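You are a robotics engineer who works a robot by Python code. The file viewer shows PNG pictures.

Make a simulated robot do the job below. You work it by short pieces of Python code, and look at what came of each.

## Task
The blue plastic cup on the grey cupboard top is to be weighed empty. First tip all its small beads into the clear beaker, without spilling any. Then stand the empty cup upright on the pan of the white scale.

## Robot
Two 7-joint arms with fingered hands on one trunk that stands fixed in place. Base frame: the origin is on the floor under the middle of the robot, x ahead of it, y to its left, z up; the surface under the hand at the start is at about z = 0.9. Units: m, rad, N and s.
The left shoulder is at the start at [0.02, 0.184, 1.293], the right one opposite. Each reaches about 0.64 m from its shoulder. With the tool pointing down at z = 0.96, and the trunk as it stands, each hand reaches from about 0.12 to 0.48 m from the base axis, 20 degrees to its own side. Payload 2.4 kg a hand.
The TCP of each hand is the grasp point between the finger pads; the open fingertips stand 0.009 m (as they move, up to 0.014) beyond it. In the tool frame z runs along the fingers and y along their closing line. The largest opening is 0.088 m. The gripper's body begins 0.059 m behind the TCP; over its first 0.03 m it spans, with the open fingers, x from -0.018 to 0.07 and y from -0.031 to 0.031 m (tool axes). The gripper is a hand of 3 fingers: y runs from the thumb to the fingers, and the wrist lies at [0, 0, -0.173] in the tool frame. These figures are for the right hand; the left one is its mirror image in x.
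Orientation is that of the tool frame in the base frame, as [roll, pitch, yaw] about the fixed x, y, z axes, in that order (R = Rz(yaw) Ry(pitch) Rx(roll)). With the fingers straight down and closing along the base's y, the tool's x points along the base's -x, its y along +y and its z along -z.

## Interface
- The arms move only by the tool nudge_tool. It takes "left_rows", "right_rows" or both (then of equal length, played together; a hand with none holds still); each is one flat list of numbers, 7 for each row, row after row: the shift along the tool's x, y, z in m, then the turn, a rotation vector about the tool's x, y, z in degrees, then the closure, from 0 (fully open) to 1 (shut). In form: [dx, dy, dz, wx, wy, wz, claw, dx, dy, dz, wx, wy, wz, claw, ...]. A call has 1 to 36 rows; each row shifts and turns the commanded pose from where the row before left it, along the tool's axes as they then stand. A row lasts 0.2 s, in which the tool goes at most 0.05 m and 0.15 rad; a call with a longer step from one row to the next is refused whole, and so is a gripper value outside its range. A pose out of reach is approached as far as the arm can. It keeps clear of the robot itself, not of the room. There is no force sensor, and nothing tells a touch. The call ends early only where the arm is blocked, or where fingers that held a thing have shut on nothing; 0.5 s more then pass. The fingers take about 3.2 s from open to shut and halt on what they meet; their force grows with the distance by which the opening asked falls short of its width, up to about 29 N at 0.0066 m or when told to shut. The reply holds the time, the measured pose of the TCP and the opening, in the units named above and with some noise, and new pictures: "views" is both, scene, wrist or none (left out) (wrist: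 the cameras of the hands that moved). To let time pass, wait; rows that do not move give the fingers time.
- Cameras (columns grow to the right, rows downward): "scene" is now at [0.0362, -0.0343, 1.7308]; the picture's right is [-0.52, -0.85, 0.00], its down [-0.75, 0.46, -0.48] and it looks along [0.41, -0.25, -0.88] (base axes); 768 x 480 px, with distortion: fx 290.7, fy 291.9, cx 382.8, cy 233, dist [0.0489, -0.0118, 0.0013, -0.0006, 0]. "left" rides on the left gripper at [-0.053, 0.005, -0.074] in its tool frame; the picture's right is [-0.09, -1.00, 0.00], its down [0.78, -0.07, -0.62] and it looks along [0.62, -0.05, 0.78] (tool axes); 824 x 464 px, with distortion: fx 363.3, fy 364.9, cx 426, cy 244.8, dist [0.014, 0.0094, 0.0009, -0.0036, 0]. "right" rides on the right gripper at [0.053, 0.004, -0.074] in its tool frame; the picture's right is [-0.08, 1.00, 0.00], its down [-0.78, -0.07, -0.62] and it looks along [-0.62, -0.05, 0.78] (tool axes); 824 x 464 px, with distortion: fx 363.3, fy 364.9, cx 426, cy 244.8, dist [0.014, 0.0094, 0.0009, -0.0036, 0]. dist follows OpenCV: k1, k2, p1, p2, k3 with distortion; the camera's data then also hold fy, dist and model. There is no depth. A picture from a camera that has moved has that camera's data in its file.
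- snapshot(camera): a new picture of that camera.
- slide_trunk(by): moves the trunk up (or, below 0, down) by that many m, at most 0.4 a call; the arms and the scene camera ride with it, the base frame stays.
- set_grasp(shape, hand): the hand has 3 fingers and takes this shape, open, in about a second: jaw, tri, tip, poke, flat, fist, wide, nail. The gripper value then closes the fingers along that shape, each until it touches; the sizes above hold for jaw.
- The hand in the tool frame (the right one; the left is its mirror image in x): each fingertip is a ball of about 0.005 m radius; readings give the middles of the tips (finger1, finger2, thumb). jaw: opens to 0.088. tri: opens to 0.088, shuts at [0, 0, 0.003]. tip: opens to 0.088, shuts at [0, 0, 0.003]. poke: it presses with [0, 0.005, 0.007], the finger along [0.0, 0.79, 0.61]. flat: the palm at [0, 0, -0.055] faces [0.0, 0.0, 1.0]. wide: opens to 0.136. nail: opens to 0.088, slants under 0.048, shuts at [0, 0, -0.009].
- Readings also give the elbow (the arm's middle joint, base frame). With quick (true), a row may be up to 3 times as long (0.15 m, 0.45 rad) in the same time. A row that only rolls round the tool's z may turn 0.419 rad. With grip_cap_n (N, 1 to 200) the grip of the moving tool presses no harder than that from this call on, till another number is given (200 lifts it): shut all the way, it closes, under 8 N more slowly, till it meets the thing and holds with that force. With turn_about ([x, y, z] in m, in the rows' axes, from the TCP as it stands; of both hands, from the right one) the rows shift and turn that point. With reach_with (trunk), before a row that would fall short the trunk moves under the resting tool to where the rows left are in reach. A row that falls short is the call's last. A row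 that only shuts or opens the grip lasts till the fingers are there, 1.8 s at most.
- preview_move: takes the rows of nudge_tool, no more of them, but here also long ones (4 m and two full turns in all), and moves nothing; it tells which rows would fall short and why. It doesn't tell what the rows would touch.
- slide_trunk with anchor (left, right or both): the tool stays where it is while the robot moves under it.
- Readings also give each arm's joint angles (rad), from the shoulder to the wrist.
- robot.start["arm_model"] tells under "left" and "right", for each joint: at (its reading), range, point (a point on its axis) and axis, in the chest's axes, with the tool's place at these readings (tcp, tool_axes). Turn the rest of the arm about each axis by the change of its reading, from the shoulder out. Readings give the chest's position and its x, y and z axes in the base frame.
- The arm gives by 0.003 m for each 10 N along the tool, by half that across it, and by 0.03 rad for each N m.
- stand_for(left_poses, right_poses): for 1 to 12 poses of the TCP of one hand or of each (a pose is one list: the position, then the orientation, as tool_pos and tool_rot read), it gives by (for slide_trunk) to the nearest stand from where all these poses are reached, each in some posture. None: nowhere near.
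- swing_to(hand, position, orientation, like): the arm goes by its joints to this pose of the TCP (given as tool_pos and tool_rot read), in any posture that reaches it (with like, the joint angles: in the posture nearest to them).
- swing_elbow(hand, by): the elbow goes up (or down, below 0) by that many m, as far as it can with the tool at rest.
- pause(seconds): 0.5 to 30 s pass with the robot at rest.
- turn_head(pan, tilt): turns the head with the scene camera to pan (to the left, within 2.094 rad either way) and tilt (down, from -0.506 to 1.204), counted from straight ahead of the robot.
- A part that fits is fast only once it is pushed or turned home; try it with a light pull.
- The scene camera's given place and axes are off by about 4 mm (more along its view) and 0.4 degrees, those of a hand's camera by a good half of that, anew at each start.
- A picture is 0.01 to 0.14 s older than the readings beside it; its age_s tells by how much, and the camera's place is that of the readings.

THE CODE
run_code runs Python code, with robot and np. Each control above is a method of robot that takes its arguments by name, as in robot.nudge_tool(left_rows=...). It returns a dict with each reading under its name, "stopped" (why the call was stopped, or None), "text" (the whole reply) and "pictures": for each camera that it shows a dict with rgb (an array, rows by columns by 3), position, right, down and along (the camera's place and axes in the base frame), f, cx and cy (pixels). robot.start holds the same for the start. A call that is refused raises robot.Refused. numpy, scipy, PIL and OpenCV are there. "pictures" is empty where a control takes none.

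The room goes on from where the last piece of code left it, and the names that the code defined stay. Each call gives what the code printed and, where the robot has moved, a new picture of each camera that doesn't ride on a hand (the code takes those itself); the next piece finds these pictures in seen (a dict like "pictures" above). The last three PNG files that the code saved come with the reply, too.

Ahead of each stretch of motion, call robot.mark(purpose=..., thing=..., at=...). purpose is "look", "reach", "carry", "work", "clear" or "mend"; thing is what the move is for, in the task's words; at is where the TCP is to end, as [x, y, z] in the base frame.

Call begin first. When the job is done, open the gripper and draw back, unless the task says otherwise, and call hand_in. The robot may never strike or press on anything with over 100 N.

Request:
begin()

```text
The code runs in /workdir/runs/start0.
t: 0.0
left_tool_pos: [0.3239, -0.0408, 1.3433]
left_tool_rot: [-3.14, 0.0, -3.141]
left_grip_width: 0.0879
left_shape: jaw
left_fingertips: [[-0.0073, 0.0493, 0.0028], [0.0076, 0.0492, 0.0027], [-0.0007, -0.0506, 0.003]]
left_joint angles: [2.253, -0.113, 1.47, 0.892, 2.22, 1.852, -0.506]
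left_elbow: [0.2037, 0.1303, 1.4377]
right_tool_pos: [0.2377, -0.259, 1.3126]
right_tool_rot: [3.141, 0.0, -3.141]
right_grip_width: 0.088
right_shape: jaw
right_fingertips: [[0.0084, 0.049, 0.0046], [-0.0078, 0.0492, 0.0041], [-0.0008, -0.05, 0.0034]]
right_joint angles: [2.96, -0.41, -0.724, 1.963, -2.704, 1.339, 0.747]
right_elbow: [0.0777, -0.1027, 1.5118]
trunk travel left (down, up): [-0.506, 0.324]
chest position: [0.0003, 0.0005, 1.2927]
chest axes: [[1.0, 0.0002, -0.0002], [-0.0002, 1.0, 0.0001], [0.0002, -0.0001, 1.0]]
head pan, tilt: [-0.55, 1.075]
at 0 s; pictures: scene
```

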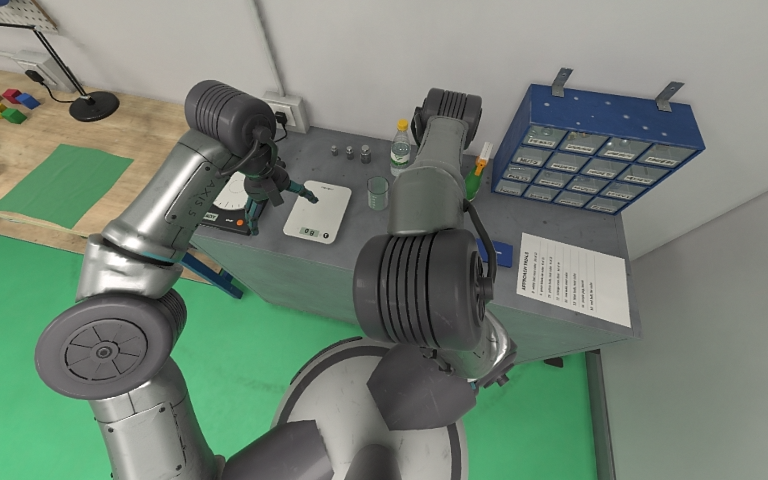

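```python
from PIL import Image
import cv2, json
print(robot.start.keys())
print(json.dumps(robot.start['arm_model'],default=lambda o: o.tolist() if hasattr(o,'tolist') else str(o)))
pics={}
for c in ['scene','left','right']:
    r=robot.snapshot(camera=c)
    p=r['pictures'][c]; pics[c]=p
    print(c,{k:v for k,v in p.items() if k!='rgb'})
    im=Image.fromarray(p['rgb']); im=im.resize((im.width*2,im.height*2),Image.LANCZOS); im.save(c+'.png')
print(r['text'])
```

```text
dict_keys(['stopped', 'text', 't', 'left_tool_pos', 'left_tool_rot', 'left_grip_width', 'left_shape', 'left_fingertips', 'left_joint angles', 'left_elbow', 'right_tool_pos', 'right_tool_rot', 'right_grip_width', 'right_shape', 'right_fingertips', 'right_joint angles', 'right_elbow', 'trunk travel left (down, up)', 'chest position', 'chest axes', 'head pan, tilt', 'pictures', 'arm_model'])
{"left": {"at": [2.25287, -0.1131, 1.46904, 0.89117, 2.22041, 1.85145, -0.50684], "range": [[-1.15192, 2.96706], [-0.40143, 2.56563], [-2.56563, 2.56563], [0.03491, 2.51327], [-2.86234, 2.86234], [-2.00713, 2.00713], [-3.00197, 3.00197]], "point": [[0.0197, 0.1232, 0.0002], [0.0197, 0.1844, 0.0002], [0.0751, 0.1763, 0.0452], [0.2036, 0.1315, 0.1462], [0.2527, 0.0861, 0.181], [0.3227, -0.0399, 0.2226], [0.3228, -0.04, 0.1676]], "axis": [[0.0, -1.0, 0.0001], [-0.6305, 0.0, 0.7762], [-0.7712, 0.1128, -0.6265], [0.6362, 0.1009, -0.7649], [-0.4668, 0.8398, -0.2774], [0.874, 0.4859, 0.0003], [-0.0004, 0.0002, 1.0]], "slides": [false, false, false, false, false, false, false], "tcp": [0.3228, -0.04, 0.0496], "tool_axes": [[-1.0, -0.0005, -0.0004], [-0.0005, 1.0, -0.0002], [0.0004, -0.0002, -1.0]]}, "right": {"at": [2.96008, -0.40998, -0.72414, 1.96402, -2.70317, 1.33867, 0.747], "range": [[-1.15192, 2.96706], [-0.40143, 2.56563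], [-2.56563, 2.56563], [0.03491, 2.51327], [-2.86234, 2.86234], [-2.00713, 2.00713], [-3.00197, 3.00197]], "point": [[0.0197, -0.1231, 0.0002], [0.0197, -0.1843, 0.0002], [0.0316, -0.1557, 0.065], [0.0798, -0.1048, 0.2193], [0.1384, -0.1517, 0.2261], [0.2377, -0.2589, 0.1915], [0.2377, -0.2589, 0.1365]], "axis": [[0.0, -1.0, 0.0001], [0.9836, 0.0, -0.1803], [0.1654, 0.3986, 0.9021], [0.5978, 0.687, -0.4132], [0.6612, -0.7139, -0.2305], [0.7337, 0.6795, -0.0001], [-0.0004, 0.0004, -1.0]], "slides": [false, false, false, false, false, false, false], "tcp": [0.2376, -0.2589, 0.0184], "tool_axes": [[-1.0, 0.0, 0.0004], [0.0, 1.0, 0.0004], [-0.0004, 0.0004, -1.0]]}}
scene {'position': array([ 0.0362, -0.0343,  1.7308]), 'right': array([-5.223e-01, -8.528e-01,  1.000e-04]), 'down': array([-0.75  ,  0.4593, -0.4759]), 'along': array([ 0.4058, -0.2486, -0.8795]), 'f': 290.7, 'cx': 382.8, 'cy': 233.0, 'fy': 291.9, 'dist': array([ 0.0489, -0.0118,  0.0013, -0.0006,  0.    ]), 'model': 'radial', 'age_s': 0.046}
left {'position': array([ 0.3752, -0.0353,  1.4156]), 'right': array([ 0.0856, -0.9963, -0.0016]), 'down': array([-0.7811, -0.0681,  0.6207]), 'along': array([-0.6185, -0.0519, -0.7841]), 'f': 363.3, 'cx': 426.0, 'cy': 244.8, 'fy': 364.9, 'dist': array([ 0.014 ,  0.0094,  0.0009, -0.0036,  0.    ]), 'model': 'radial', 'age_s': 0.053}
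right {'position': array([ 0.1848, -0.2555,  1.3862]), 'right': array([8.520e-02, 9.963e-01, 7.000e-04]), 'down': array([ 0.7806, -0.0672,  0.6214]), 'along': array([ 0.6192, -0.0524, -0.7836]), 'f': 363.3, 'cx': 426.0, 'cy': 244.8, 'fy': 364.9, 'dist': array([ 0.014 ,  0.0094,  0.0009, -0.0036,  0.    ]), 'model': 'radial', 'age_s': 0.039}
taken
at 0 s; pictures: scene.png, left.png, right.png
```

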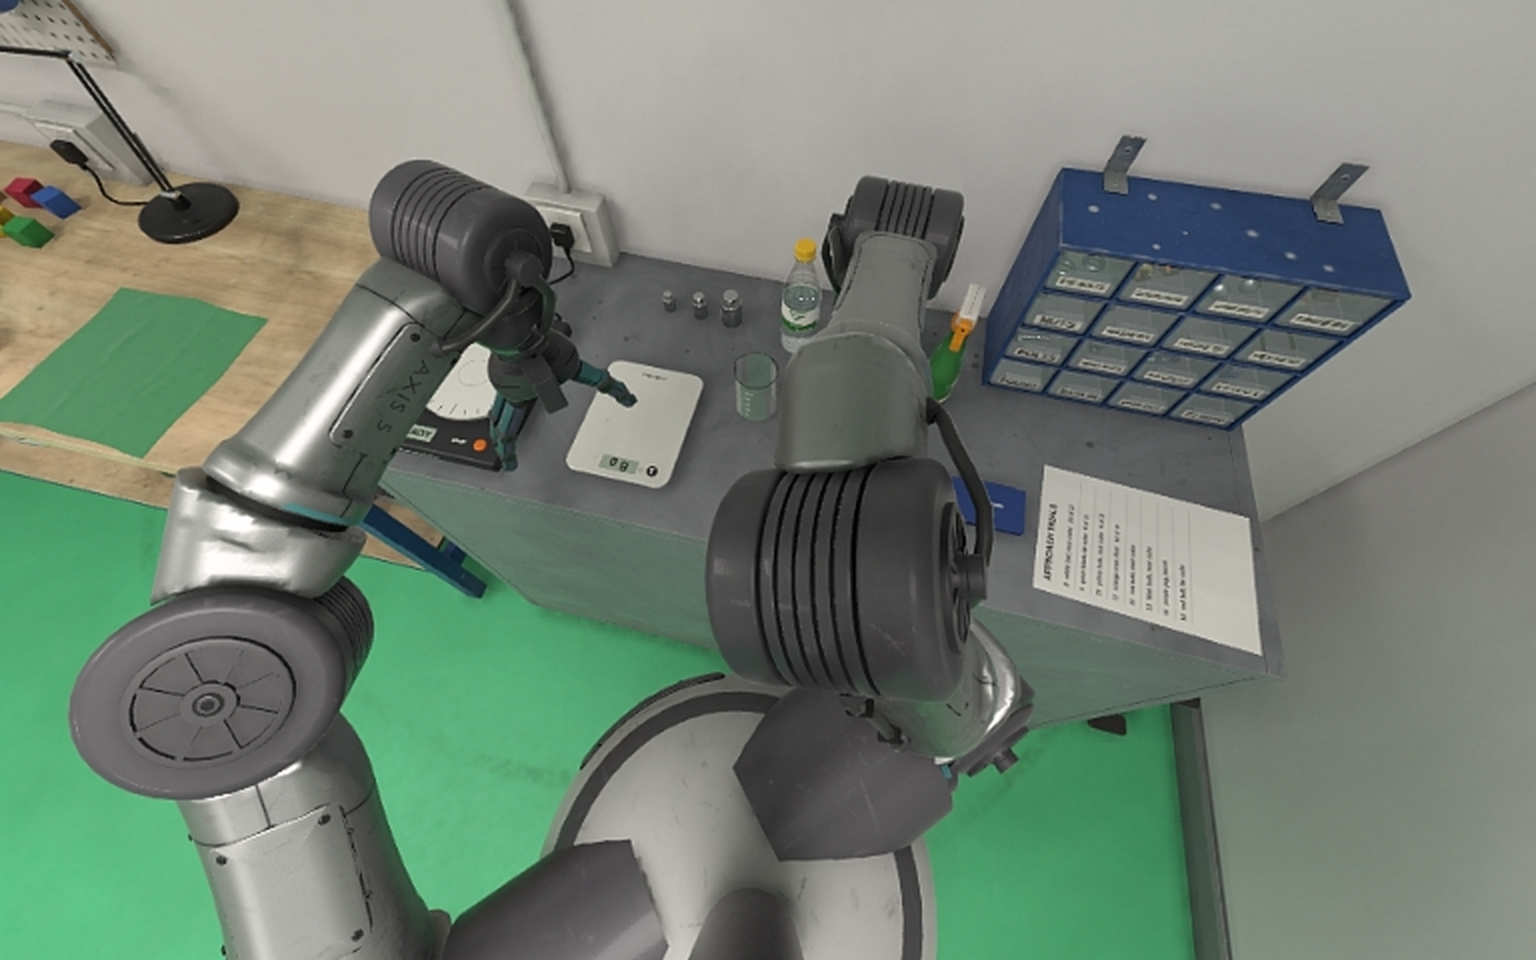

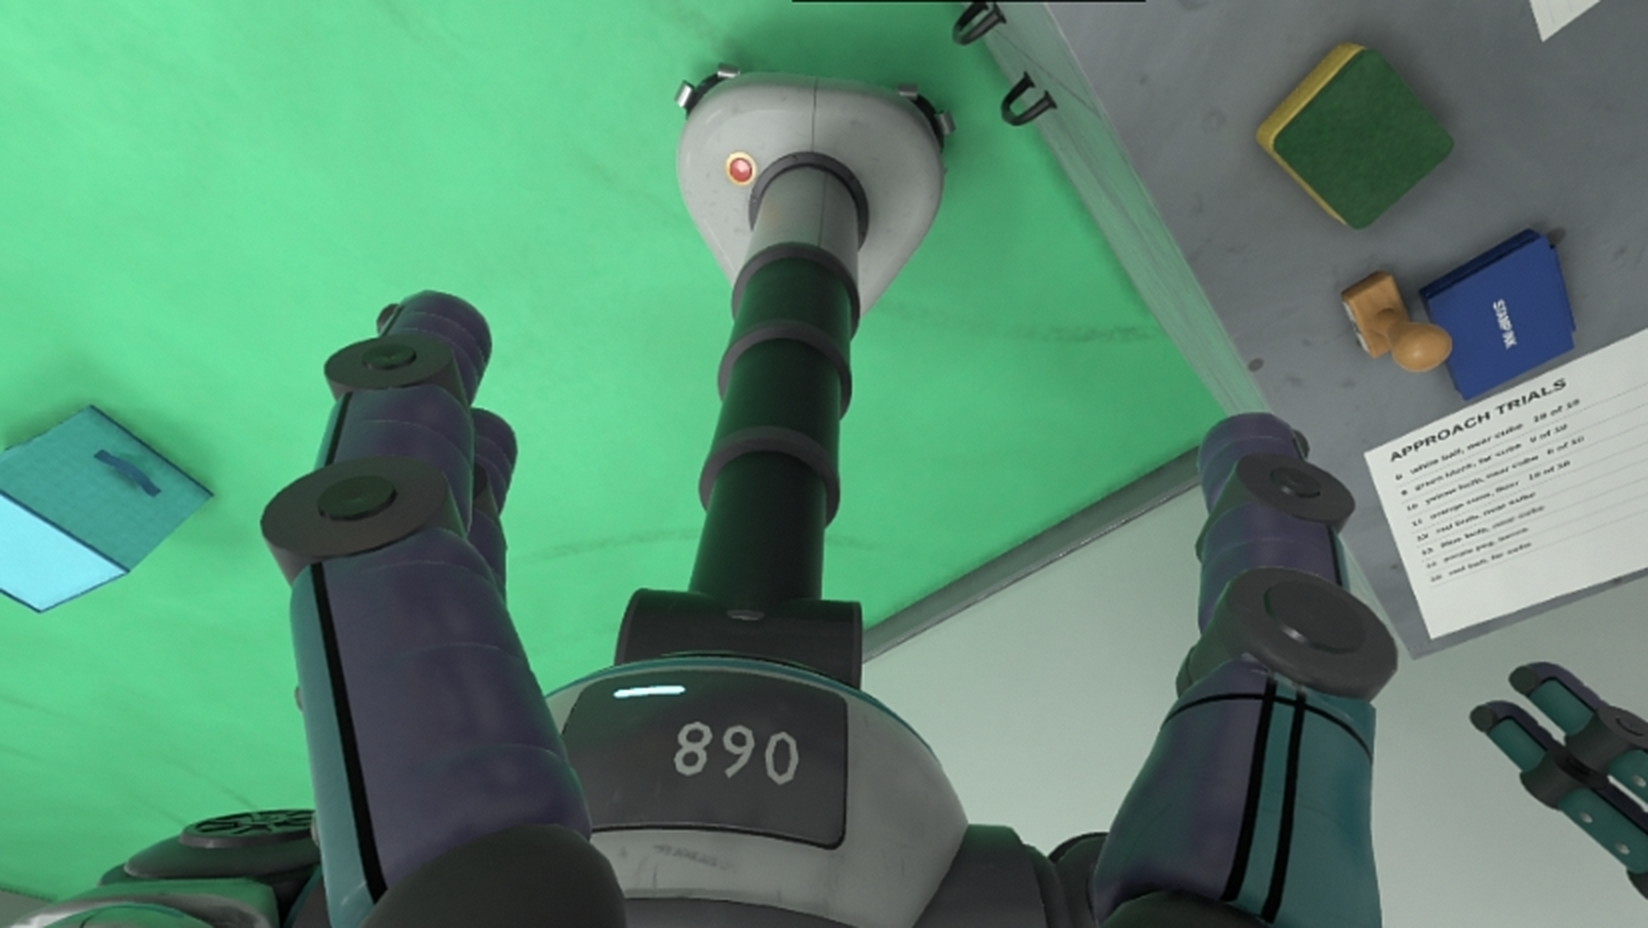

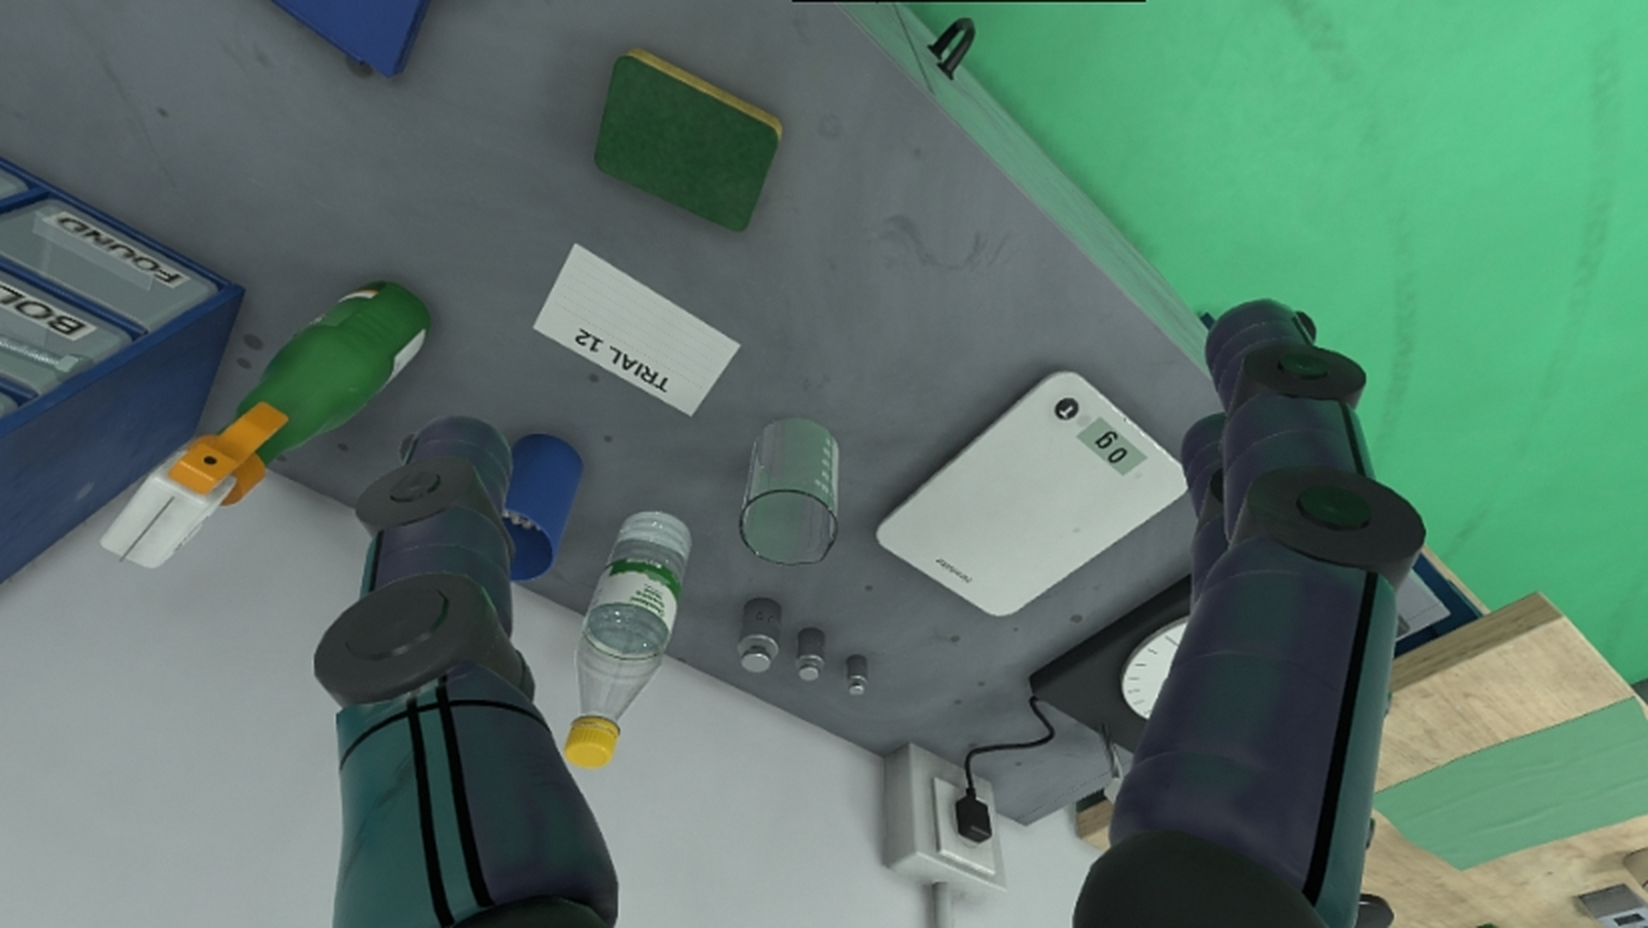

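```python
from scipy.spatial.transform import Rotation as Rot
np.set_printoptions(precision=4,suppress=True,linewidth=150)
def Kof(p): return np.array([[p['f'],0,p['cx']],[0,p.get('fy',p['f']),p['cy']],[0,0,1.]])
def Rof(p):
    M=np.array([p['right'],p['down'],p['along']]).T
    u,s,vt=np.linalg.svd(M); return u@vt
def ray(p,u,v):
    n=cv2.undistortPoints(np.array([[[u,v]]],float),Kof(p),np.array(p['dist'],float))[0,0]
    d=Rof(p)@np.array([n[0],n[1],1]); return np.array(p['position']),d/np.linalg.norm(d)
def onz(p,u,v,z):
    o,d=ray(p,u,v); return o+d*(z-o[2])/d[2]
def proj(p,X):
    X=np.atleast_2d(np.array(X,float)); c=(X-p['position'])@Rof(p)
    return cv2.projectPoints(c,np.zeros(3),np.zeros(3),Kof(p),np.array(p['dist'],float))[0][:,0]
def tri(*obs):
    A=np.zeros((3,3));b=np.zeros(3);rs=[]
    for p,u,v in obs:
        o,d=ray(p,u,v);M=np.eye(3)-np.outer(d,d);A+=M;b+=M@o;rs.append((o,M))
    X=np.linalg.solve(A,b); return X,[round(float(np.linalg.norm(M@(X-o))),4) for o,M in rs]
def crop(p,x0,y0,x1,y1,s,name,pts=None,gamma=1.0,grid=10):
    im=p['rgb'][y0:y1,x0:x1]
    im=(255*(im/255.)**gamma).astype(np.uint8)
    im=cv2.resize(im,None,fx=s,fy=s,interpolation=cv2.INTER_CUBIC).copy()
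    if grid:
        for x in range((x0//grid+1)*grid,x1,grid):
            X=int((x-x0+.5)*s); cv2.line(im,(X,0),(X,8),(255,255,0),1)
            if (x//grid)%2==0: cv2.putText(im,str(x),(X-12,20),0,0.4,(255,255,0),1)
        for y in range((y0//grid+1)*grid,y1,grid):
            Y=int((y-y0+.5)*s); cv2.line(im,(0,Y),(8,Y),(255,255,0),1)
            if (y//grid)%2==0: cv2.putText(im,str(y),(10,Y+4),0,0.4,(255,255,0),1)
    if pts is not None:
        for u,v in pts:
            if np.isfinite(u) and abs(u)<1e4 and abs(v)<1e4: cv2.circle(im,(int((u-x0+.5)*s),int((v-y0+.5)*s)),1,(255,0,0),-1)
    Image.fromarray(im).save(name)
S0,L0,R0=pics['scene'],pics['left'],pics['right']
crop(S0,270,105,430,255,7,'a.png')
crop(R0,220,180,450,400,5,'b.png',gamma=0.8)
crop(R0,410,160,630,330,5,'c.png')
```

```text
at 0 s; pictures: a.png, b.png, c.png
```

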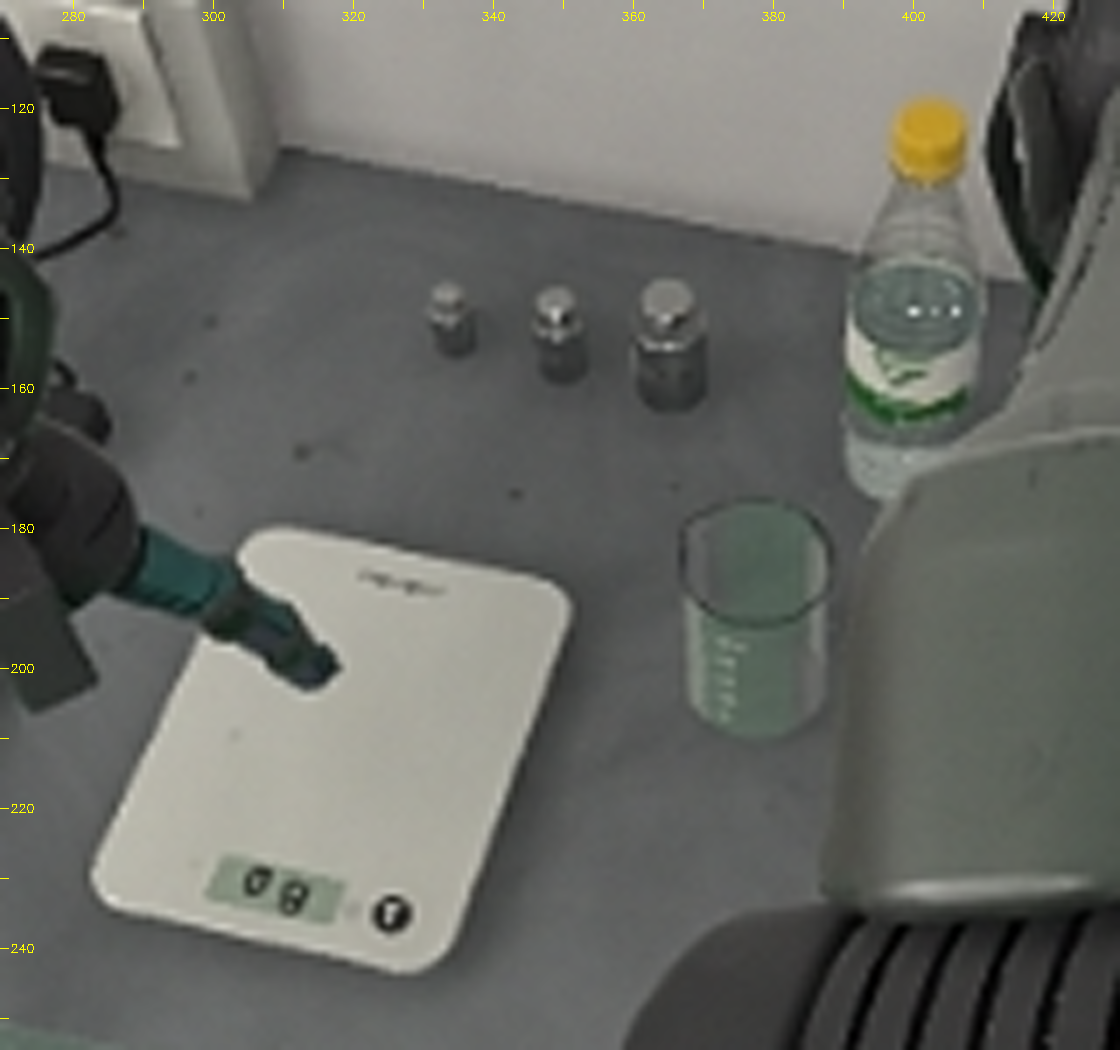

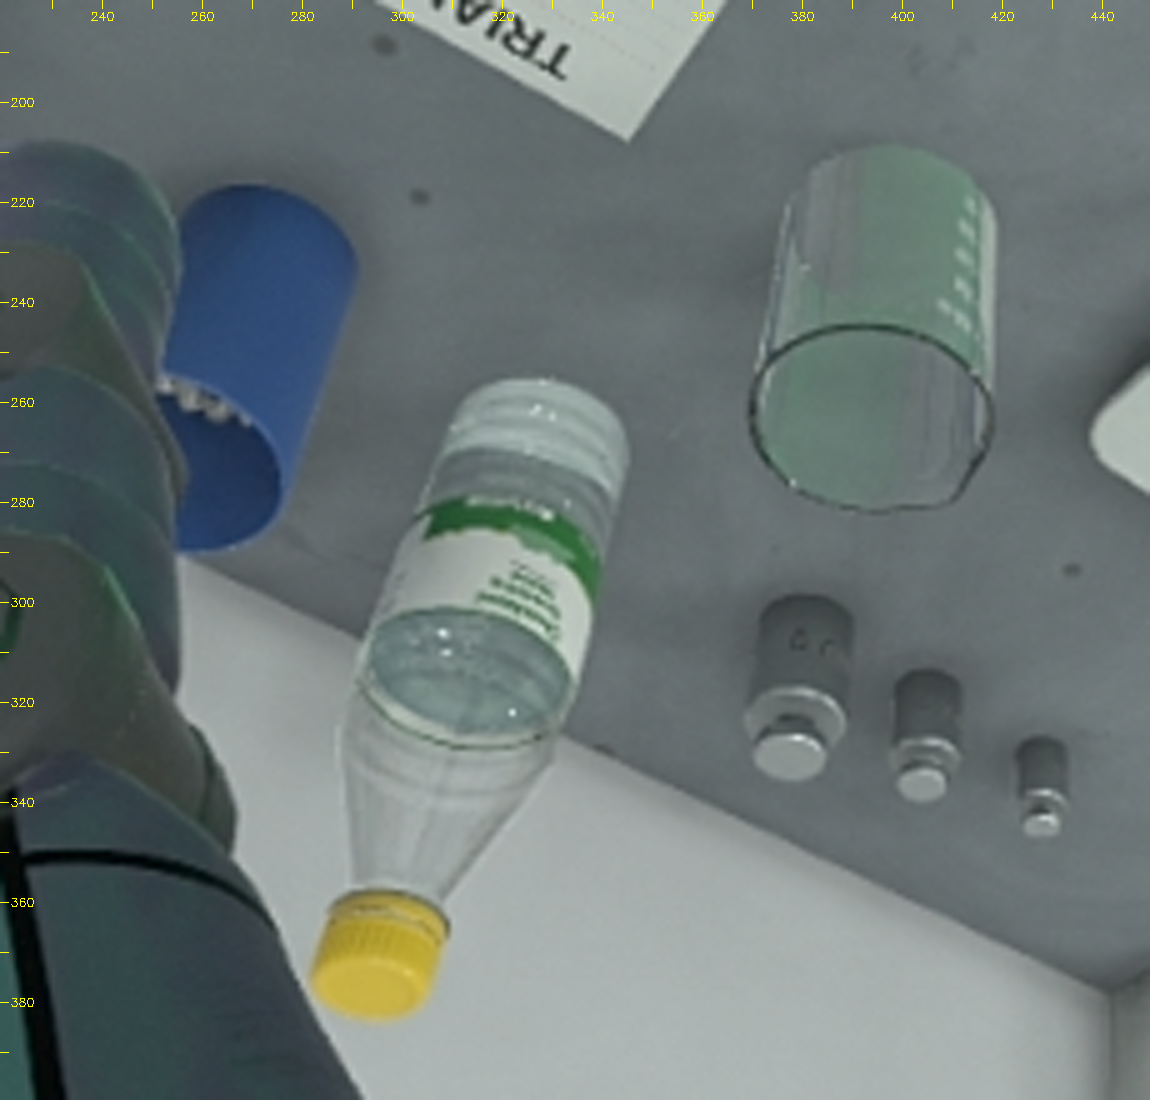

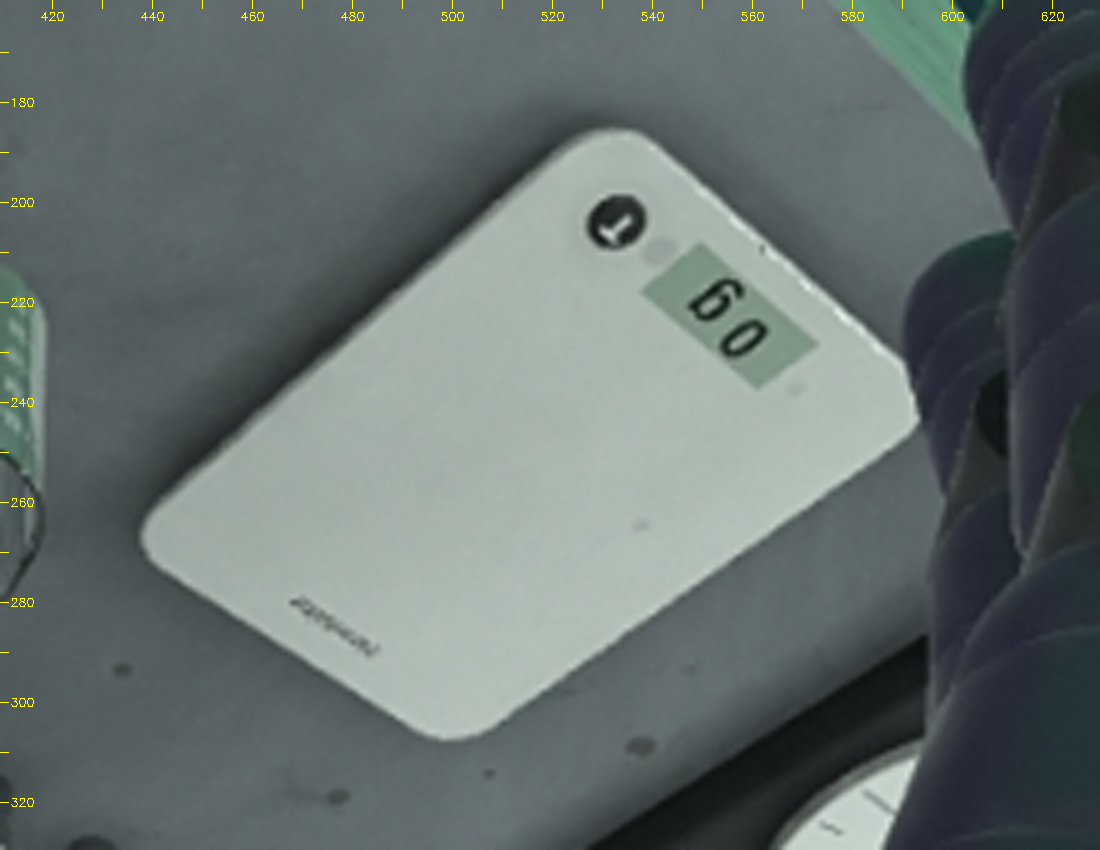

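```python
a=lambda X,Y:(S0,270+X/7-.5,105+Y/7-.5)
b=lambda X,Y:(R0,220+X/5-.5,180+Y/5-.5)
c=lambda X,Y:(R0,410+X/5-.5,160+Y/5-.5)
s2=lambda X,Y:(S0,X/2-.5,Y/2-.5)
r2=lambda X,Y:(R0,X/2-.5,Y/2-.5)
l2=lambda X,Y:(L0,X/2-.5,Y/2-.5)
for n,o in dict(T=(a(392,914),c(616,222)),spot_scale=(a(235,734),c(641,526)),logo=(a(400,583),c(334,626)),
  d1=(a(221,854),c(759,389)),d2=(a(346,880),c(641,292)),d3=(a(332,925),c(699,242)),d4=(a(205,899),c(819,343)),
  spot1=(a(516,494),c(122,670)),spot2=(a(302,452),c(338,797)),cap=(a(930,126),b(370,985)),w1=(a(667,298),b(790,757)),w2=(a(555,301),b(922,782)),
  beak=(a(756,562),b(872,418)),
  cab=(s2(984,383),r2(243,290)),spray=(s2(977,286),r2(124,560)),
  card=(r2(576,243),l2(1543,41)),pad=(r2(397,76),l2(1535,230)),paper=(s2(1033,587),l2(1364,452)),paper2=(s2(1261,654),l2(1431,638))).items():
    print(n,*tri(*o))
```

```text
T [ 0.5177 -0.1085  0.8809] [0.0027, 0.0027]
spot_scale [ 0.6491 -0.087   0.8822] [0.0013, 0.0013]
logo [ 0.6977 -0.1994  0.874 ] [0.0001, 0.0001]
d1 [ 0.5879 -0.0533  0.884 ] [0.0022, 0.0022]
d2 [ 0.5451 -0.0978  0.882 ] [0.0024, 0.0024]
d3 [ 0.525  -0.0818  0.8848] [0.0025, 0.0025]
d4 [ 0.5673 -0.037   0.8872] [0.0022, 0.0022]
spot1 [ 0.7366 -0.2852  0.8522] [0.0008, 0.0008]
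spot2 [ 0.8158 -0.196   0.8607] [0.0002, 0.0002]
cap [ 0.6293 -0.474   1.0967] [0.0052, 0.0052]
w1 [ 0.7574 -0.3986  0.9227] [0.003, 0.003]
w2 [ 0.8056 -0.3535  0.9016] [0.0021, 0.0021]
beak [ 0.5691 -0.3399  0.9405] [0.001, 0.001]
cab [ 0.3259 -0.6084  0.9921] [0.0008, 0.0008]
spray [ 0.3861 -0.5857  1.1514] [0.0051, 0.0051]
card [ 0.3447 -0.4562  0.8957] [0.0002, 0.0002]
pad [ 0.2404 -0.5239  0.9009] [0.0006, 0.0006]
paper [ 0.0523 -0.4967  0.9055] [0.0041, 0.0041]
paper2 [-0.1697 -0.6893  0.9055] [0.0034, 0.0034]
at 0 s; pictures: none, as the robot has not moved
```

```python
def avgshot(cam,n=6):
    ps=[robot.snapshot(camera=cam)['pictures'][cam] for _ in range(n)]
    p=dict(ps[0]); p['rgb']=np.mean([q['rgb'].astype(float) for q in ps],0).round().astype(np.uint8)
    for k in ['position','right','down','along']: p[k]=np.mean([q[k] for q in ps],0)
    p['sd']=[np.std([q[k] for q in ps],0) for k in ['position','along']]
    return p
S0,L0,R0=avgshot('scene'),avgshot('left'),avgshot('right')
print(S0['sd'],R0['sd'])
AM=robot.start['arm_model']
def fk(q,side='right',chest=np.array([0,0,1.2927])):
    m=AM[side]; R=np.eye(3); t=np.zeros(3); P=[];A=[]
    for i in range(7):
        ax=np.array(m['axis'][i]); ax/=np.linalg.norm(ax); pt=np.array(m['point'][i])
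        P.append(R@pt+t+chest);A.append(R@ax)
        Ri=Rot.from_rotvec(ax*(q[i]-m['at'][i])).as_matrix()
        t=R@(pt-Ri@pt)+t; R=R@Ri
    T=np.array(m['tool_axes']).T
    return R@np.array(m['tcp'])+t+chest,R@T,np.array(P),np.array(A)
p,R,P,A=fk(np.zeros(7)); print(p,R,P,A,sep='\n')
for n,(X,Y,z) in dict(cupbase=(543,465,.9),beakbase=(794,456,.9),bottle=(654,540,.9),spray=(386,325,.9),edge1=(836,3,.9),edge2=(1205,378,.9),wall1=(512,583,.9),wall2=(884,756,.9),wall3=(270,472,.9),
   sp1=(625,55,.93),sp2=(781,135,.93),sp3=(745,232,.93),sp4=(594,163,.93),sc1=(1063,362,.92),sc2=(868,535,.92),sc3=(1000,622,.92),sc4=(1197,481,.92),T=(1066,408,.92),cab=(243,290,.9)).items():
    print(n,onz(*r2(X,Y),z))
for n,(X,Y,z) in dict(beakbase=(756,402,.9),edge1=(385,470,.9),edge2=(1280,675,.9),wall1=(620,252,.9),wall2=(780,282,.9),T=(652,471,.92),cab=(984,383,.9),cab2=(1235,427,.9)).items():
    print('S',n,onz(*s2(X,Y),z))
for n,(X,Y,z) in dict(stamp=(1372,315,.91),stamptop=(1422,347,.96),edge1=(1045,3,.9),edge2=(1412,658,.9)).items():
    print('L',n,onz(*l2(X,Y),z))
crop(R0,0,0,412,300,3,'a.png',gamma=0.8,grid=20)
crop(S0,400,50,720,260,4,'b.png',gamma=0.8,grid=20)
crop(R0,235,205,315,300,12,'c.png',gamma=0.7)
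```

```text
[array([0., 0., 0.]), array([0., 0., 0.])] [array([0., 0., 0.]), array([0., 0., 0.])]
[ 0.0198 -0.1844  0.6597]
[[ 0.0001  1.      0.0003]
 [ 1.     -0.0001 -0.0001]
 [-0.0001  0.0003 -1.    ]]
[[ 0.0197 -0.1231  1.2929]
 [ 0.0197 -0.1843  1.2929]
 [ 0.0197 -0.1843  1.2211]
 [-0.0064 -0.1843  1.0536]
 [ 0.0198 -0.1844  0.983 ]
 [ 0.0198 -0.1844  0.8328]
 [ 0.0198 -0.1844  0.7778]]
[[ 0.     -1.      0.0001]
 [-1.      0.     -0.0002]
 [ 0.0002 -0.0002 -1.    ]
 [ 0.      1.     -0.0002]
 [ 0.0002 -0.0001 -1.    ]
 [-0.     -1.      0.0001]
 [ 0.0003 -0.0001 -1.    ]]
cupbase [ 0.5202 -0.5404  0.9   ]
beakbase [ 0.5288 -0.3333  0.9   ]
bottle [ 0.6099 -0.4709  0.9   ]
spray [ 0.3901 -0.6073  0.9   ]
edge1 [ 0.2251 -0.2674  0.9   ]
edge2 [ 0.4834 -0.0114  0.9   ]
wall1 [ 0.6515 -0.6166  0.9   ]
wall2 [ 0.974 -0.285  0.9  ]
wall3 [ 0.5083 -0.7623  0.9   ]
sp1 [ 0.2366 -0.3826  0.93  ]
sp2 [ 0.2822 -0.3048  0.93  ]
sp3 [ 0.3351 -0.3354  0.93  ]
sp4 [ 0.2884 -0.4163  0.93  ]
sc1 [ 0.449 -0.126  0.92 ]
sc2 [ 0.6027 -0.2779  0.92  ]
sc3 [ 0.7242 -0.1601  0.92  ]
sc4 [ 0.5672 -0.0076  0.92  ]
T [ 0.4882 -0.1201  0.92  ]
cab [ 0.3578 -0.6902  0.9   ]
S beakbase [ 0.5376 -0.32    0.9   ]
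S edge1 [0.7322 0.2507 0.9   ]
S edge2 [-0.2018 -0.6875  0.9   ]
S wall1 [ 0.9904 -0.2737  0.9   ]
S wall2 [ 0.7547 -0.5052  0.9   ]
S T [ 0.4986 -0.1057  0.92  ]
S cab [ 0.363  -0.6807  0.9   ]
S cab2 [ 0.0811 -0.9663  0.9   ]
L stamp [ 0.1748 -0.4388  0.91  ]
L stamptop [ 0.1749 -0.445   0.96  ]
L edge1 [ 0.342  -0.1516  0.9   ]
L edge2 [-0.2092 -0.6997  0.9   ]
at 0 s; pictures: a.png, b.png, c.png
```

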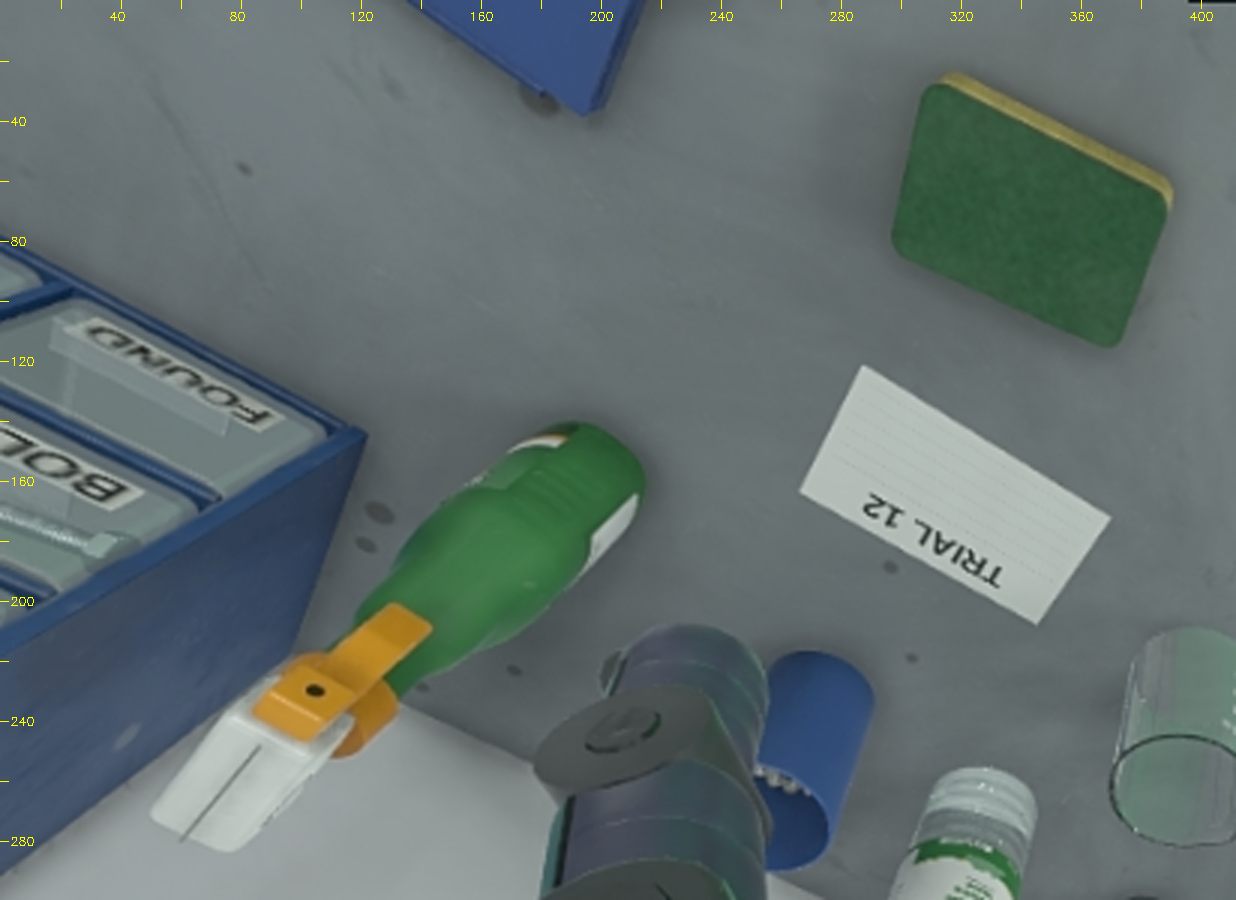

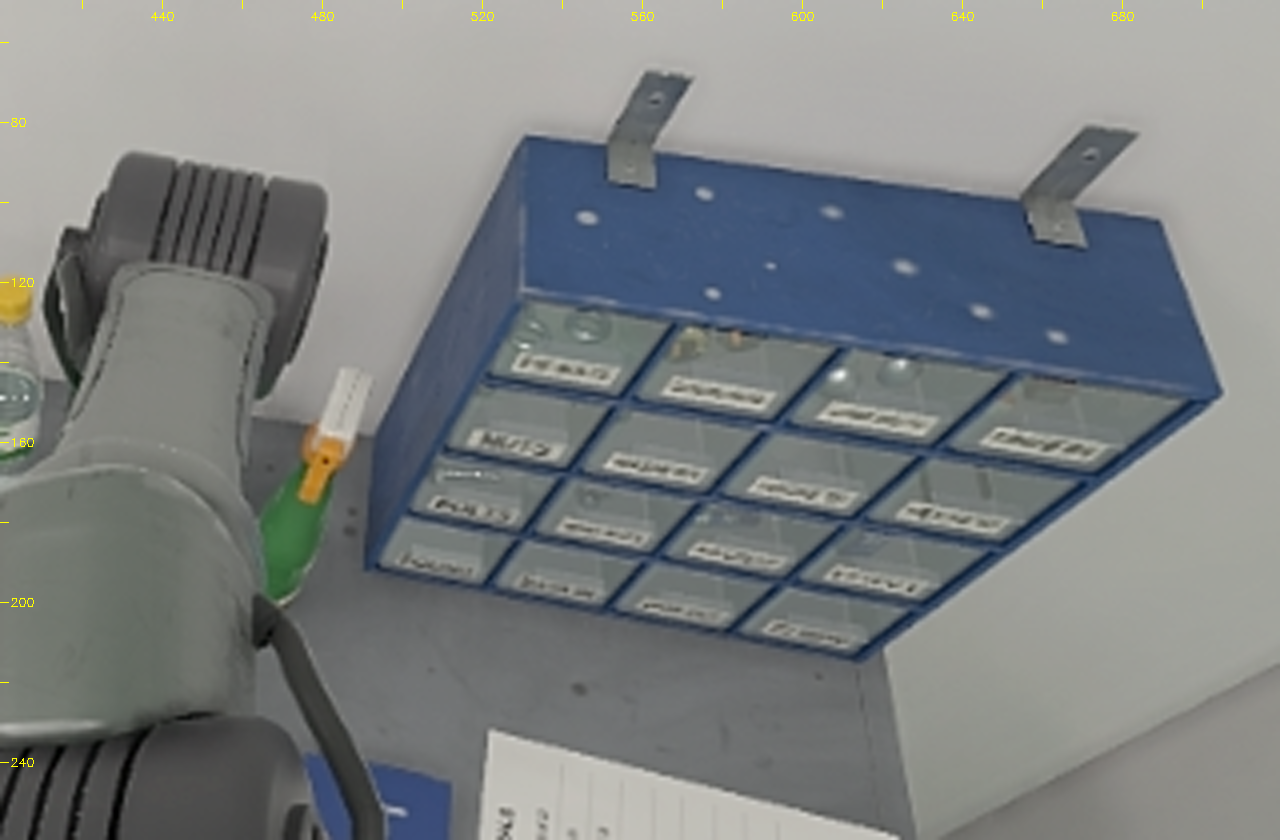

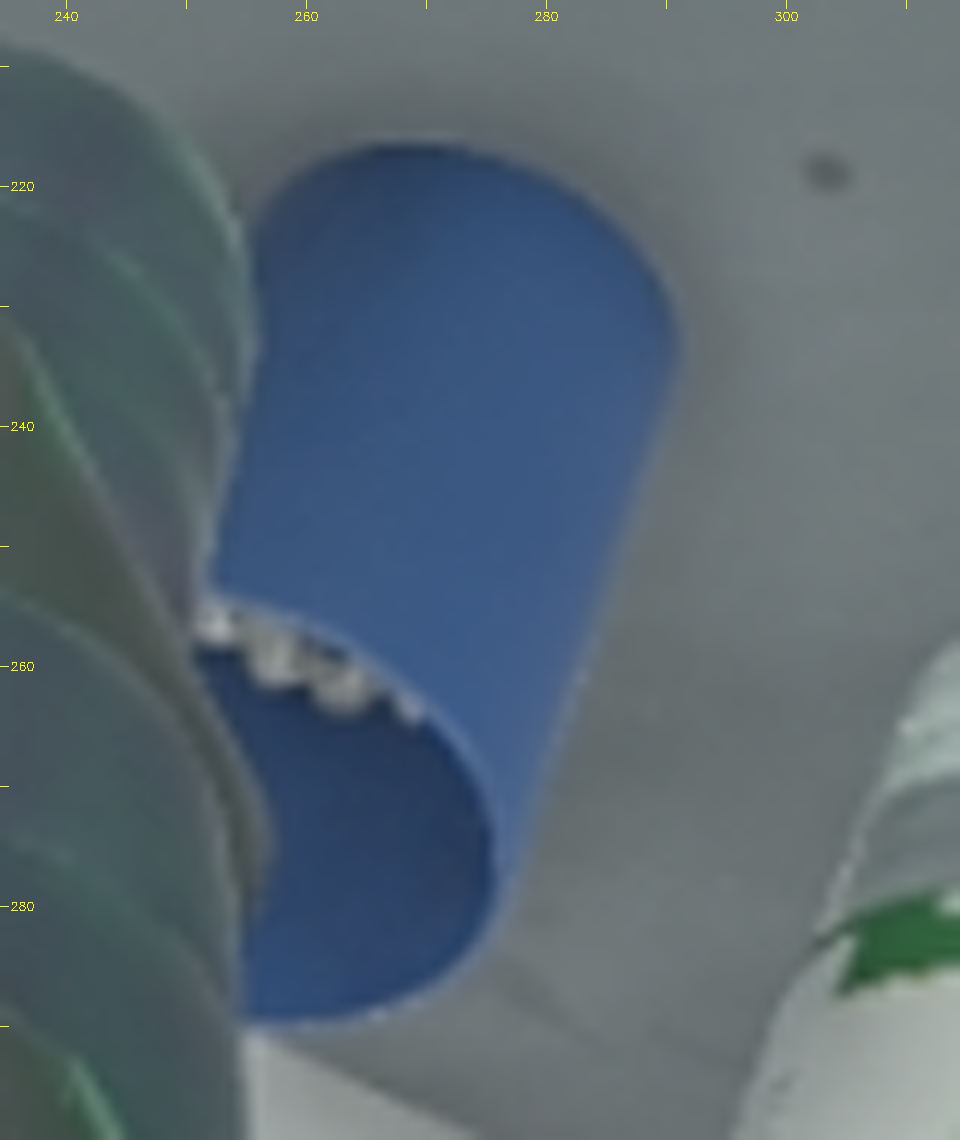

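```python
from scipy.optimize import least_squares
def circ(c,r,z,n=120):
    t=np.linspace(0,2*np.pi,n,endpoint=False); return np.c_[c[0]+r*np.cos(t),c[1]+r*np.sin(t),np.full(n,z)]
cc=lambda X,Y:(235+X/12-.5,205+Y/12-.5)
cup_base0=[cc(*p) for p in [(258,212),(300,174),(350,152),(420,143),(500,157),(570,190),(630,240),(668,295)]]
cup_rim0=[cc(*p) for p in [(215,592),(290,612),(360,650),(430,708),(480,785),(500,870),(482,940),(430,992),(350,1020),(260,1026)]]
bb=lambda X,Y:(220+X/5-.5,180+Y/5-.5)
bk_base0=[bb(*p) for p in [(790,200),(820,163),(860,148),(900,145),(945,160),(980,188),(996,220)]]
bk_rim0=[bb(*p) for p in [(752,410),(770,365),(815,335),(870,326),(930,340),(975,375),(992,420),(880,511),(830,503),(793,483),(765,452)]]
def fitcyl(p,base,rim,x0,zt):
    def f(x):
        return [np.linalg.norm(onz(p,*q,zt)[:2]-x[:2])-x[2] for q in base]+[np.linalg.norm(onz(p,*q,zt+x[4])[:2]-x[:2])-x[3] for q in rim]+[0.05*(x[2]-x[3])]
    s=least_squares(f,x0); return s.x,np.abs(s.fun).max()
for zt in [.89,.9]:
    print(fitcyl(R0,cup_base0,cup_rim0,[.52,-.54,.03,.03,.1],zt),fitcyl(R0,bk_base0,bk_rim0,[.53,-.33,.03,.03,.08],zt))
# spray head
for z in [1.08,1.1,1.12,1.14]:
    print(z,[onz(R0,X/3,Y/3,z) for X,Y in [(150,818),(235,850),(280,675),(340,745),(410,610)]], onz(*b(370,985),z))
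def Rtool(yaw,pitch,roll=0):
    # fingers along heading yaw, pitched down, camera up; roll about the fingers' axis
    y,p=np.radians([yaw,pitch]); z=np.array([np.cos(y)*np.cos(p),np.sin(y)*np.cos(p),-np.sin(p)])
    yy=np.array([np.sin(y),-np.cos(y),0]); x=np.cross(yy,z)
    return np.c_[x,yy,z]@Rot.from_euler('z',roll,degrees=True).as_matrix()
rpy=lambda R:Rot.from_matrix(R).as_euler('xyz')
for pitch in [0,10,15,20,30]:
  for yaw in [-35,-28]:
    r=robot.stand_for(right_poses=[[0.524,-0.543,0.95]+list(rpy(Rtool(yaw,pitch)))])
    print(pitch,yaw,r['text'][:200])
```

```text
(array([ 0.5249, -0.5418,  0.029 ,  0.0371,  0.1015]), np.float64(0.0007523115019146057)) (array([ 0.5342, -0.3324,  0.0357,  0.0355,  0.094 ]), np.float64(0.0008131646530291983))
(array([ 0.5181, -0.536 ,  0.0284,  0.0364,  0.0994]), np.float64(0.0007371485880678999)) (array([ 0.5272, -0.3309,  0.035 ,  0.0348,  0.0921]), np.float64(0.0007967768068877432))
1.08 [array([ 0.4298, -0.6924,  1.08  ]), array([ 0.4481, -0.6741,  1.08  ]), array([ 0.3725, -0.6066,  1.08  ]), array([ 0.4029, -0.6058,  1.08  ]), array([ 0.3516, -0.5504,  1.08  ])] [ 0.6582 -0.4935  1.08  ]
1.1 [array([ 0.4138, -0.6639,  1.1   ]), array([ 0.4309, -0.6468,  1.1   ]), array([ 0.3603, -0.5837,  1.1   ]), array([ 0.3886, -0.5829,  1.1   ]), array([ 0.3407, -0.5312,  1.1   ])] [ 0.6273 -0.4779  1.1   ]
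1.12 [array([ 0.3978, -0.6353,  1.12  ]), array([ 0.4137, -0.6194,  1.12  ]), array([ 0.348 , -0.5607,  1.12  ]), array([ 0.3744, -0.56  ,  1.12  ]), array([ 0.3298, -0.5119,  1.12  ])] [ 0.5964 -0.4624  1.12  ]
1.14 [array([ 0.3818, -0.6068,  1.14  ]), array([ 0.3965, -0.5921,  1.14  ]), array([ 0.3358, -0.5378,  1.14  ]), array([ 0.3601, -0.5371,  1.14  ]), array([ 0.3189, -0.4926,  1.14  ])] [ 0.5655 -0.4468  1.14  ]
solution.py:74: UserWarning: Gimbal lock detected. Setting third angle to zero since it is not possible to uniquely determine all angles.
0 -35 by: None
0 -28 by: None
10 -35 by: None
10 -28 by: None
15 -35 by: None
15 -28 by: None
20 -35 by: None
20 -28 by: None
30 -35 by: None
30 -28 by: None
at 0 s; pictures: scene
```

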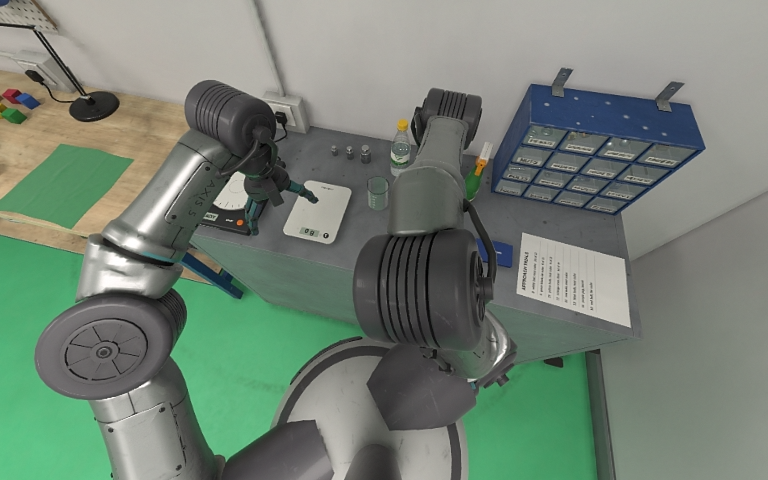

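```python
import warnings; warnings.filterwarnings('ignore')
sh=np.array([0.02,-0.184]); u=np.array([0.518,-0.536])-sh; print(np.linalg.norm(u),np.degrees(np.arctan2(u[1],u[0]))); u/=np.linalg.norm(u)
for pitch in [0.5,5,10,15,20,30]:
  out=[]
  for d in [0.56,0.58,0.59,0.60,0.605,0.61,0.615,0.62]:
    r=robot.stand_for(right_poses=[list(sh+u*d)+[0.955]+list(rpy(Rtool(-35.2,pitch)))])
    out.append(r.get('by'))
  print(pitch,out)
print(r)
```

```text
0.6098426026443217 -35.253713234180296
0.5 [-0.3, -0.3, -0.3, -0.3, -0.3, -0.3, None, None]
5 [-0.3, -0.3, -0.3, -0.3, -0.3, -0.3, None, None]
10 [-0.3, -0.3, -0.3, -0.3, -0.3, -0.3, None, None]
15 [-0.3, -0.3, -0.3, -0.3, -0.3, None, None, None]
20 [-0.3, -0.3, -0.3, -0.3, None, None, None, None]
30 [-0.2, -0.2, None, None, None, None, None, None]
{'stopped': None, 'text': 'by: None', 'by': None, 'pictures': {}}
at 0 s; pictures: scene
```

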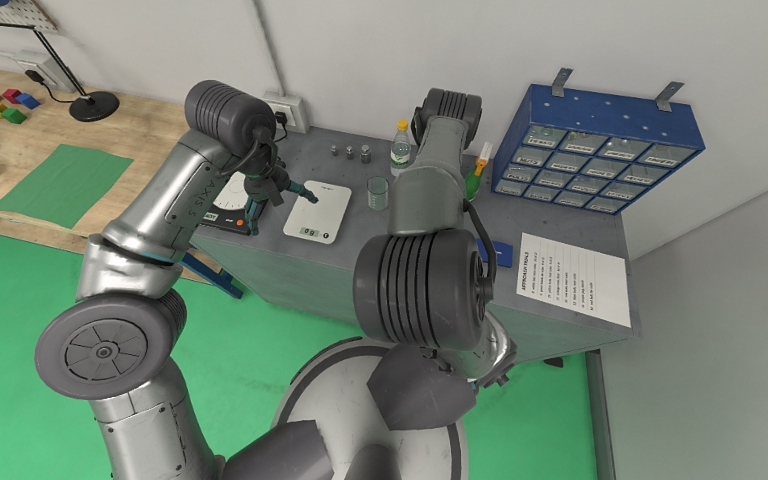

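```python
def pose(r,side='right'): return np.array(r[side+'_tool_pos']),Rot.from_euler('xyz',r[side+'_tool_rot']).as_matrix()
def rows_from(p0,R0_,poses,claws):
    rows=[];p,R=np.array(p0),R0_
    if np.isscalar(claws): claws=[claws]*len(poses)
    for (p1,R1),c in zip(poses,claws):
        rows+=list(R.T@(np.array(p1)-p))+list(Rot.from_matrix(R.T@R1).as_rotvec(degrees=True))+[c]; p,R=np.array(p1),R1
    return [float(x) for x in rows]
p,R=pose(robot.start)
ps=[(np.r_[sh+u*d,1.2927-0.07],Rtool(-35.2,10,180)) for d in [0.5,0.59,0.60,0.61,0.615,0.62,0.625,0.63,0.635]]
r=robot.preview_move(right_rows=rows_from(p,R,ps,0)); print(r)
lo,hi=np.array(AM['right']['range']).T
def ik(p,R,q0,chestz,elbow=None,w=0.01):
    ch=np.array([0,0,chestz])
    def f(q):
        pp,RR,P,A=fk(q,'right',ch)
        e=list(pp-p)+list(0.2*Rot.from_matrix(R.T@RR).as_rotvec())+list(0.0005*(q-q0))
        if elbow is not None: e+=list(w*(P[3]-elbow))
        return e
    s=least_squares(f,np.clip(q0,lo+1e-3,hi-1e-3),bounds=(lo,hi)); return s.x,np.linalg.norm(s.fun[:6])
for q0 in [[1.8,.6,0,1,0,1,1.5],[1.8,.6,0,1,0,1,-1.5],[1.8,.6,-0.7,1,-2.5,-1,1.5],[1.8,.6,0.7,1,-2.5,-1,1.5]]:
  q=np.array(q0,float)
  for d in [0.47,0.55,0.615]:
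    q,e=ik(np.r_[sh+u*d,0.95],Rtool(-35.2,10),q,1.03)
    print(d,q,round(e,4),fk(q,'right',np.array([0,0,1.03]))[2][3])
```

```text
{'stopped': None, 'text': 'right hand would fall short: row 1, 9 (row 1: joint 1 at its end (1 is at the shoulder); short by 0.134 m and 0.663 rad; the last pose is in reach with the trunk moved by -0.05 m; with reach_with the robot looks for a place from which the rows are in reach)\nright fingertips at the last pose, as now bent (base frame): [[0.569, -0.512, 1.213], [0.571, -0.514, 1.228], [0.512, -0.593, 1.221]]', 'right hand would fall short': 'row 1, 9 (row 1: joint 1 at its end (1 is at the shoulder); short by 0.134 m and 0.663 rad; the last pose is in reach with the trunk moved by -0.05 m; with reach_with the robot looks for a place from which the rows are in reach)', 'right fingertips at the last pose, as now bent (base frame)': [[0.569, -0.512, 1.213], [0.571, -0.514, 1.228], [0.512, -0.593, 1.221]], 'pictures': {}}
0.47 [ 2.4571  0.4965 -0.4119  1.9393  0.0006  1.0111  1.4839] 0.0 [ 0.1681 -0.3075  1.1742]
0.55 [ 2.2248  0.5447 -0.3193  1.4226  0.0028  0.6996  1.5178] 0.0 [ 0.1938 -0.3153  1.1324]
0.615 [ 1.868   0.5851 -0.1925  0.7489 -0.006   0.3274  1.6005] 0.0 [ 0.2153 -0.3206  1.0633]
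0.47 [2.2823 1.4924 0.611  1.9392 0.0098 1.0178 0.1888] 0.0 [ 0.0592 -0.4217  1.036 ]
0.55 [2.0446 1.1864 0.686  1.4224 0.0582 0.7242 0.4104] 0.0 [ 0.1224 -0.3999  1.0602]
0.615 [1.7464 0.8894 0.7695 0.7487 0.1408 0.354  0.5326] 0.0 [ 0.1852 -0.3587  1.0406]
0.47 [ 0.2912  0.4466 -2.5656  1.9192 -2.8623 -0.9994  1.5968] 0.0278 [ 0.1009 -0.3006  0.8357]
0.55 [ 0.6465  0.4208 -2.5656  1.3926 -2.8623 -0.7494  1.2986] 0.0255 [ 0.1652 -0.2951  0.8738]
0.615 [ 1.0811  0.4993 -2.5656  0.6362 -2.8623 -0.3732  1.0059] 0.0178 [ 0.2093 -0.3114  0.954 ]
0.47 [ 0.8523  1.528   2.2297  1.9183 -2.8623 -0.9921  3.002 ] 0.0268 [ 0.0534 -0.4225  1.022 ]
0.55 [ 1.5121  1.2862  1.5229  1.3946 -2.8623 -0.7145  3.002 ] 0.0185 [ 0.1116 -0.4066  1.0236]
0.615 [ 1.4787  0.9543  1.4982  0.7131 -2.8623 -0.3664  3.002 ] 0.0056 [ 0.1784 -0.3645  1.0137]
at 0 s; pictures: scene
```

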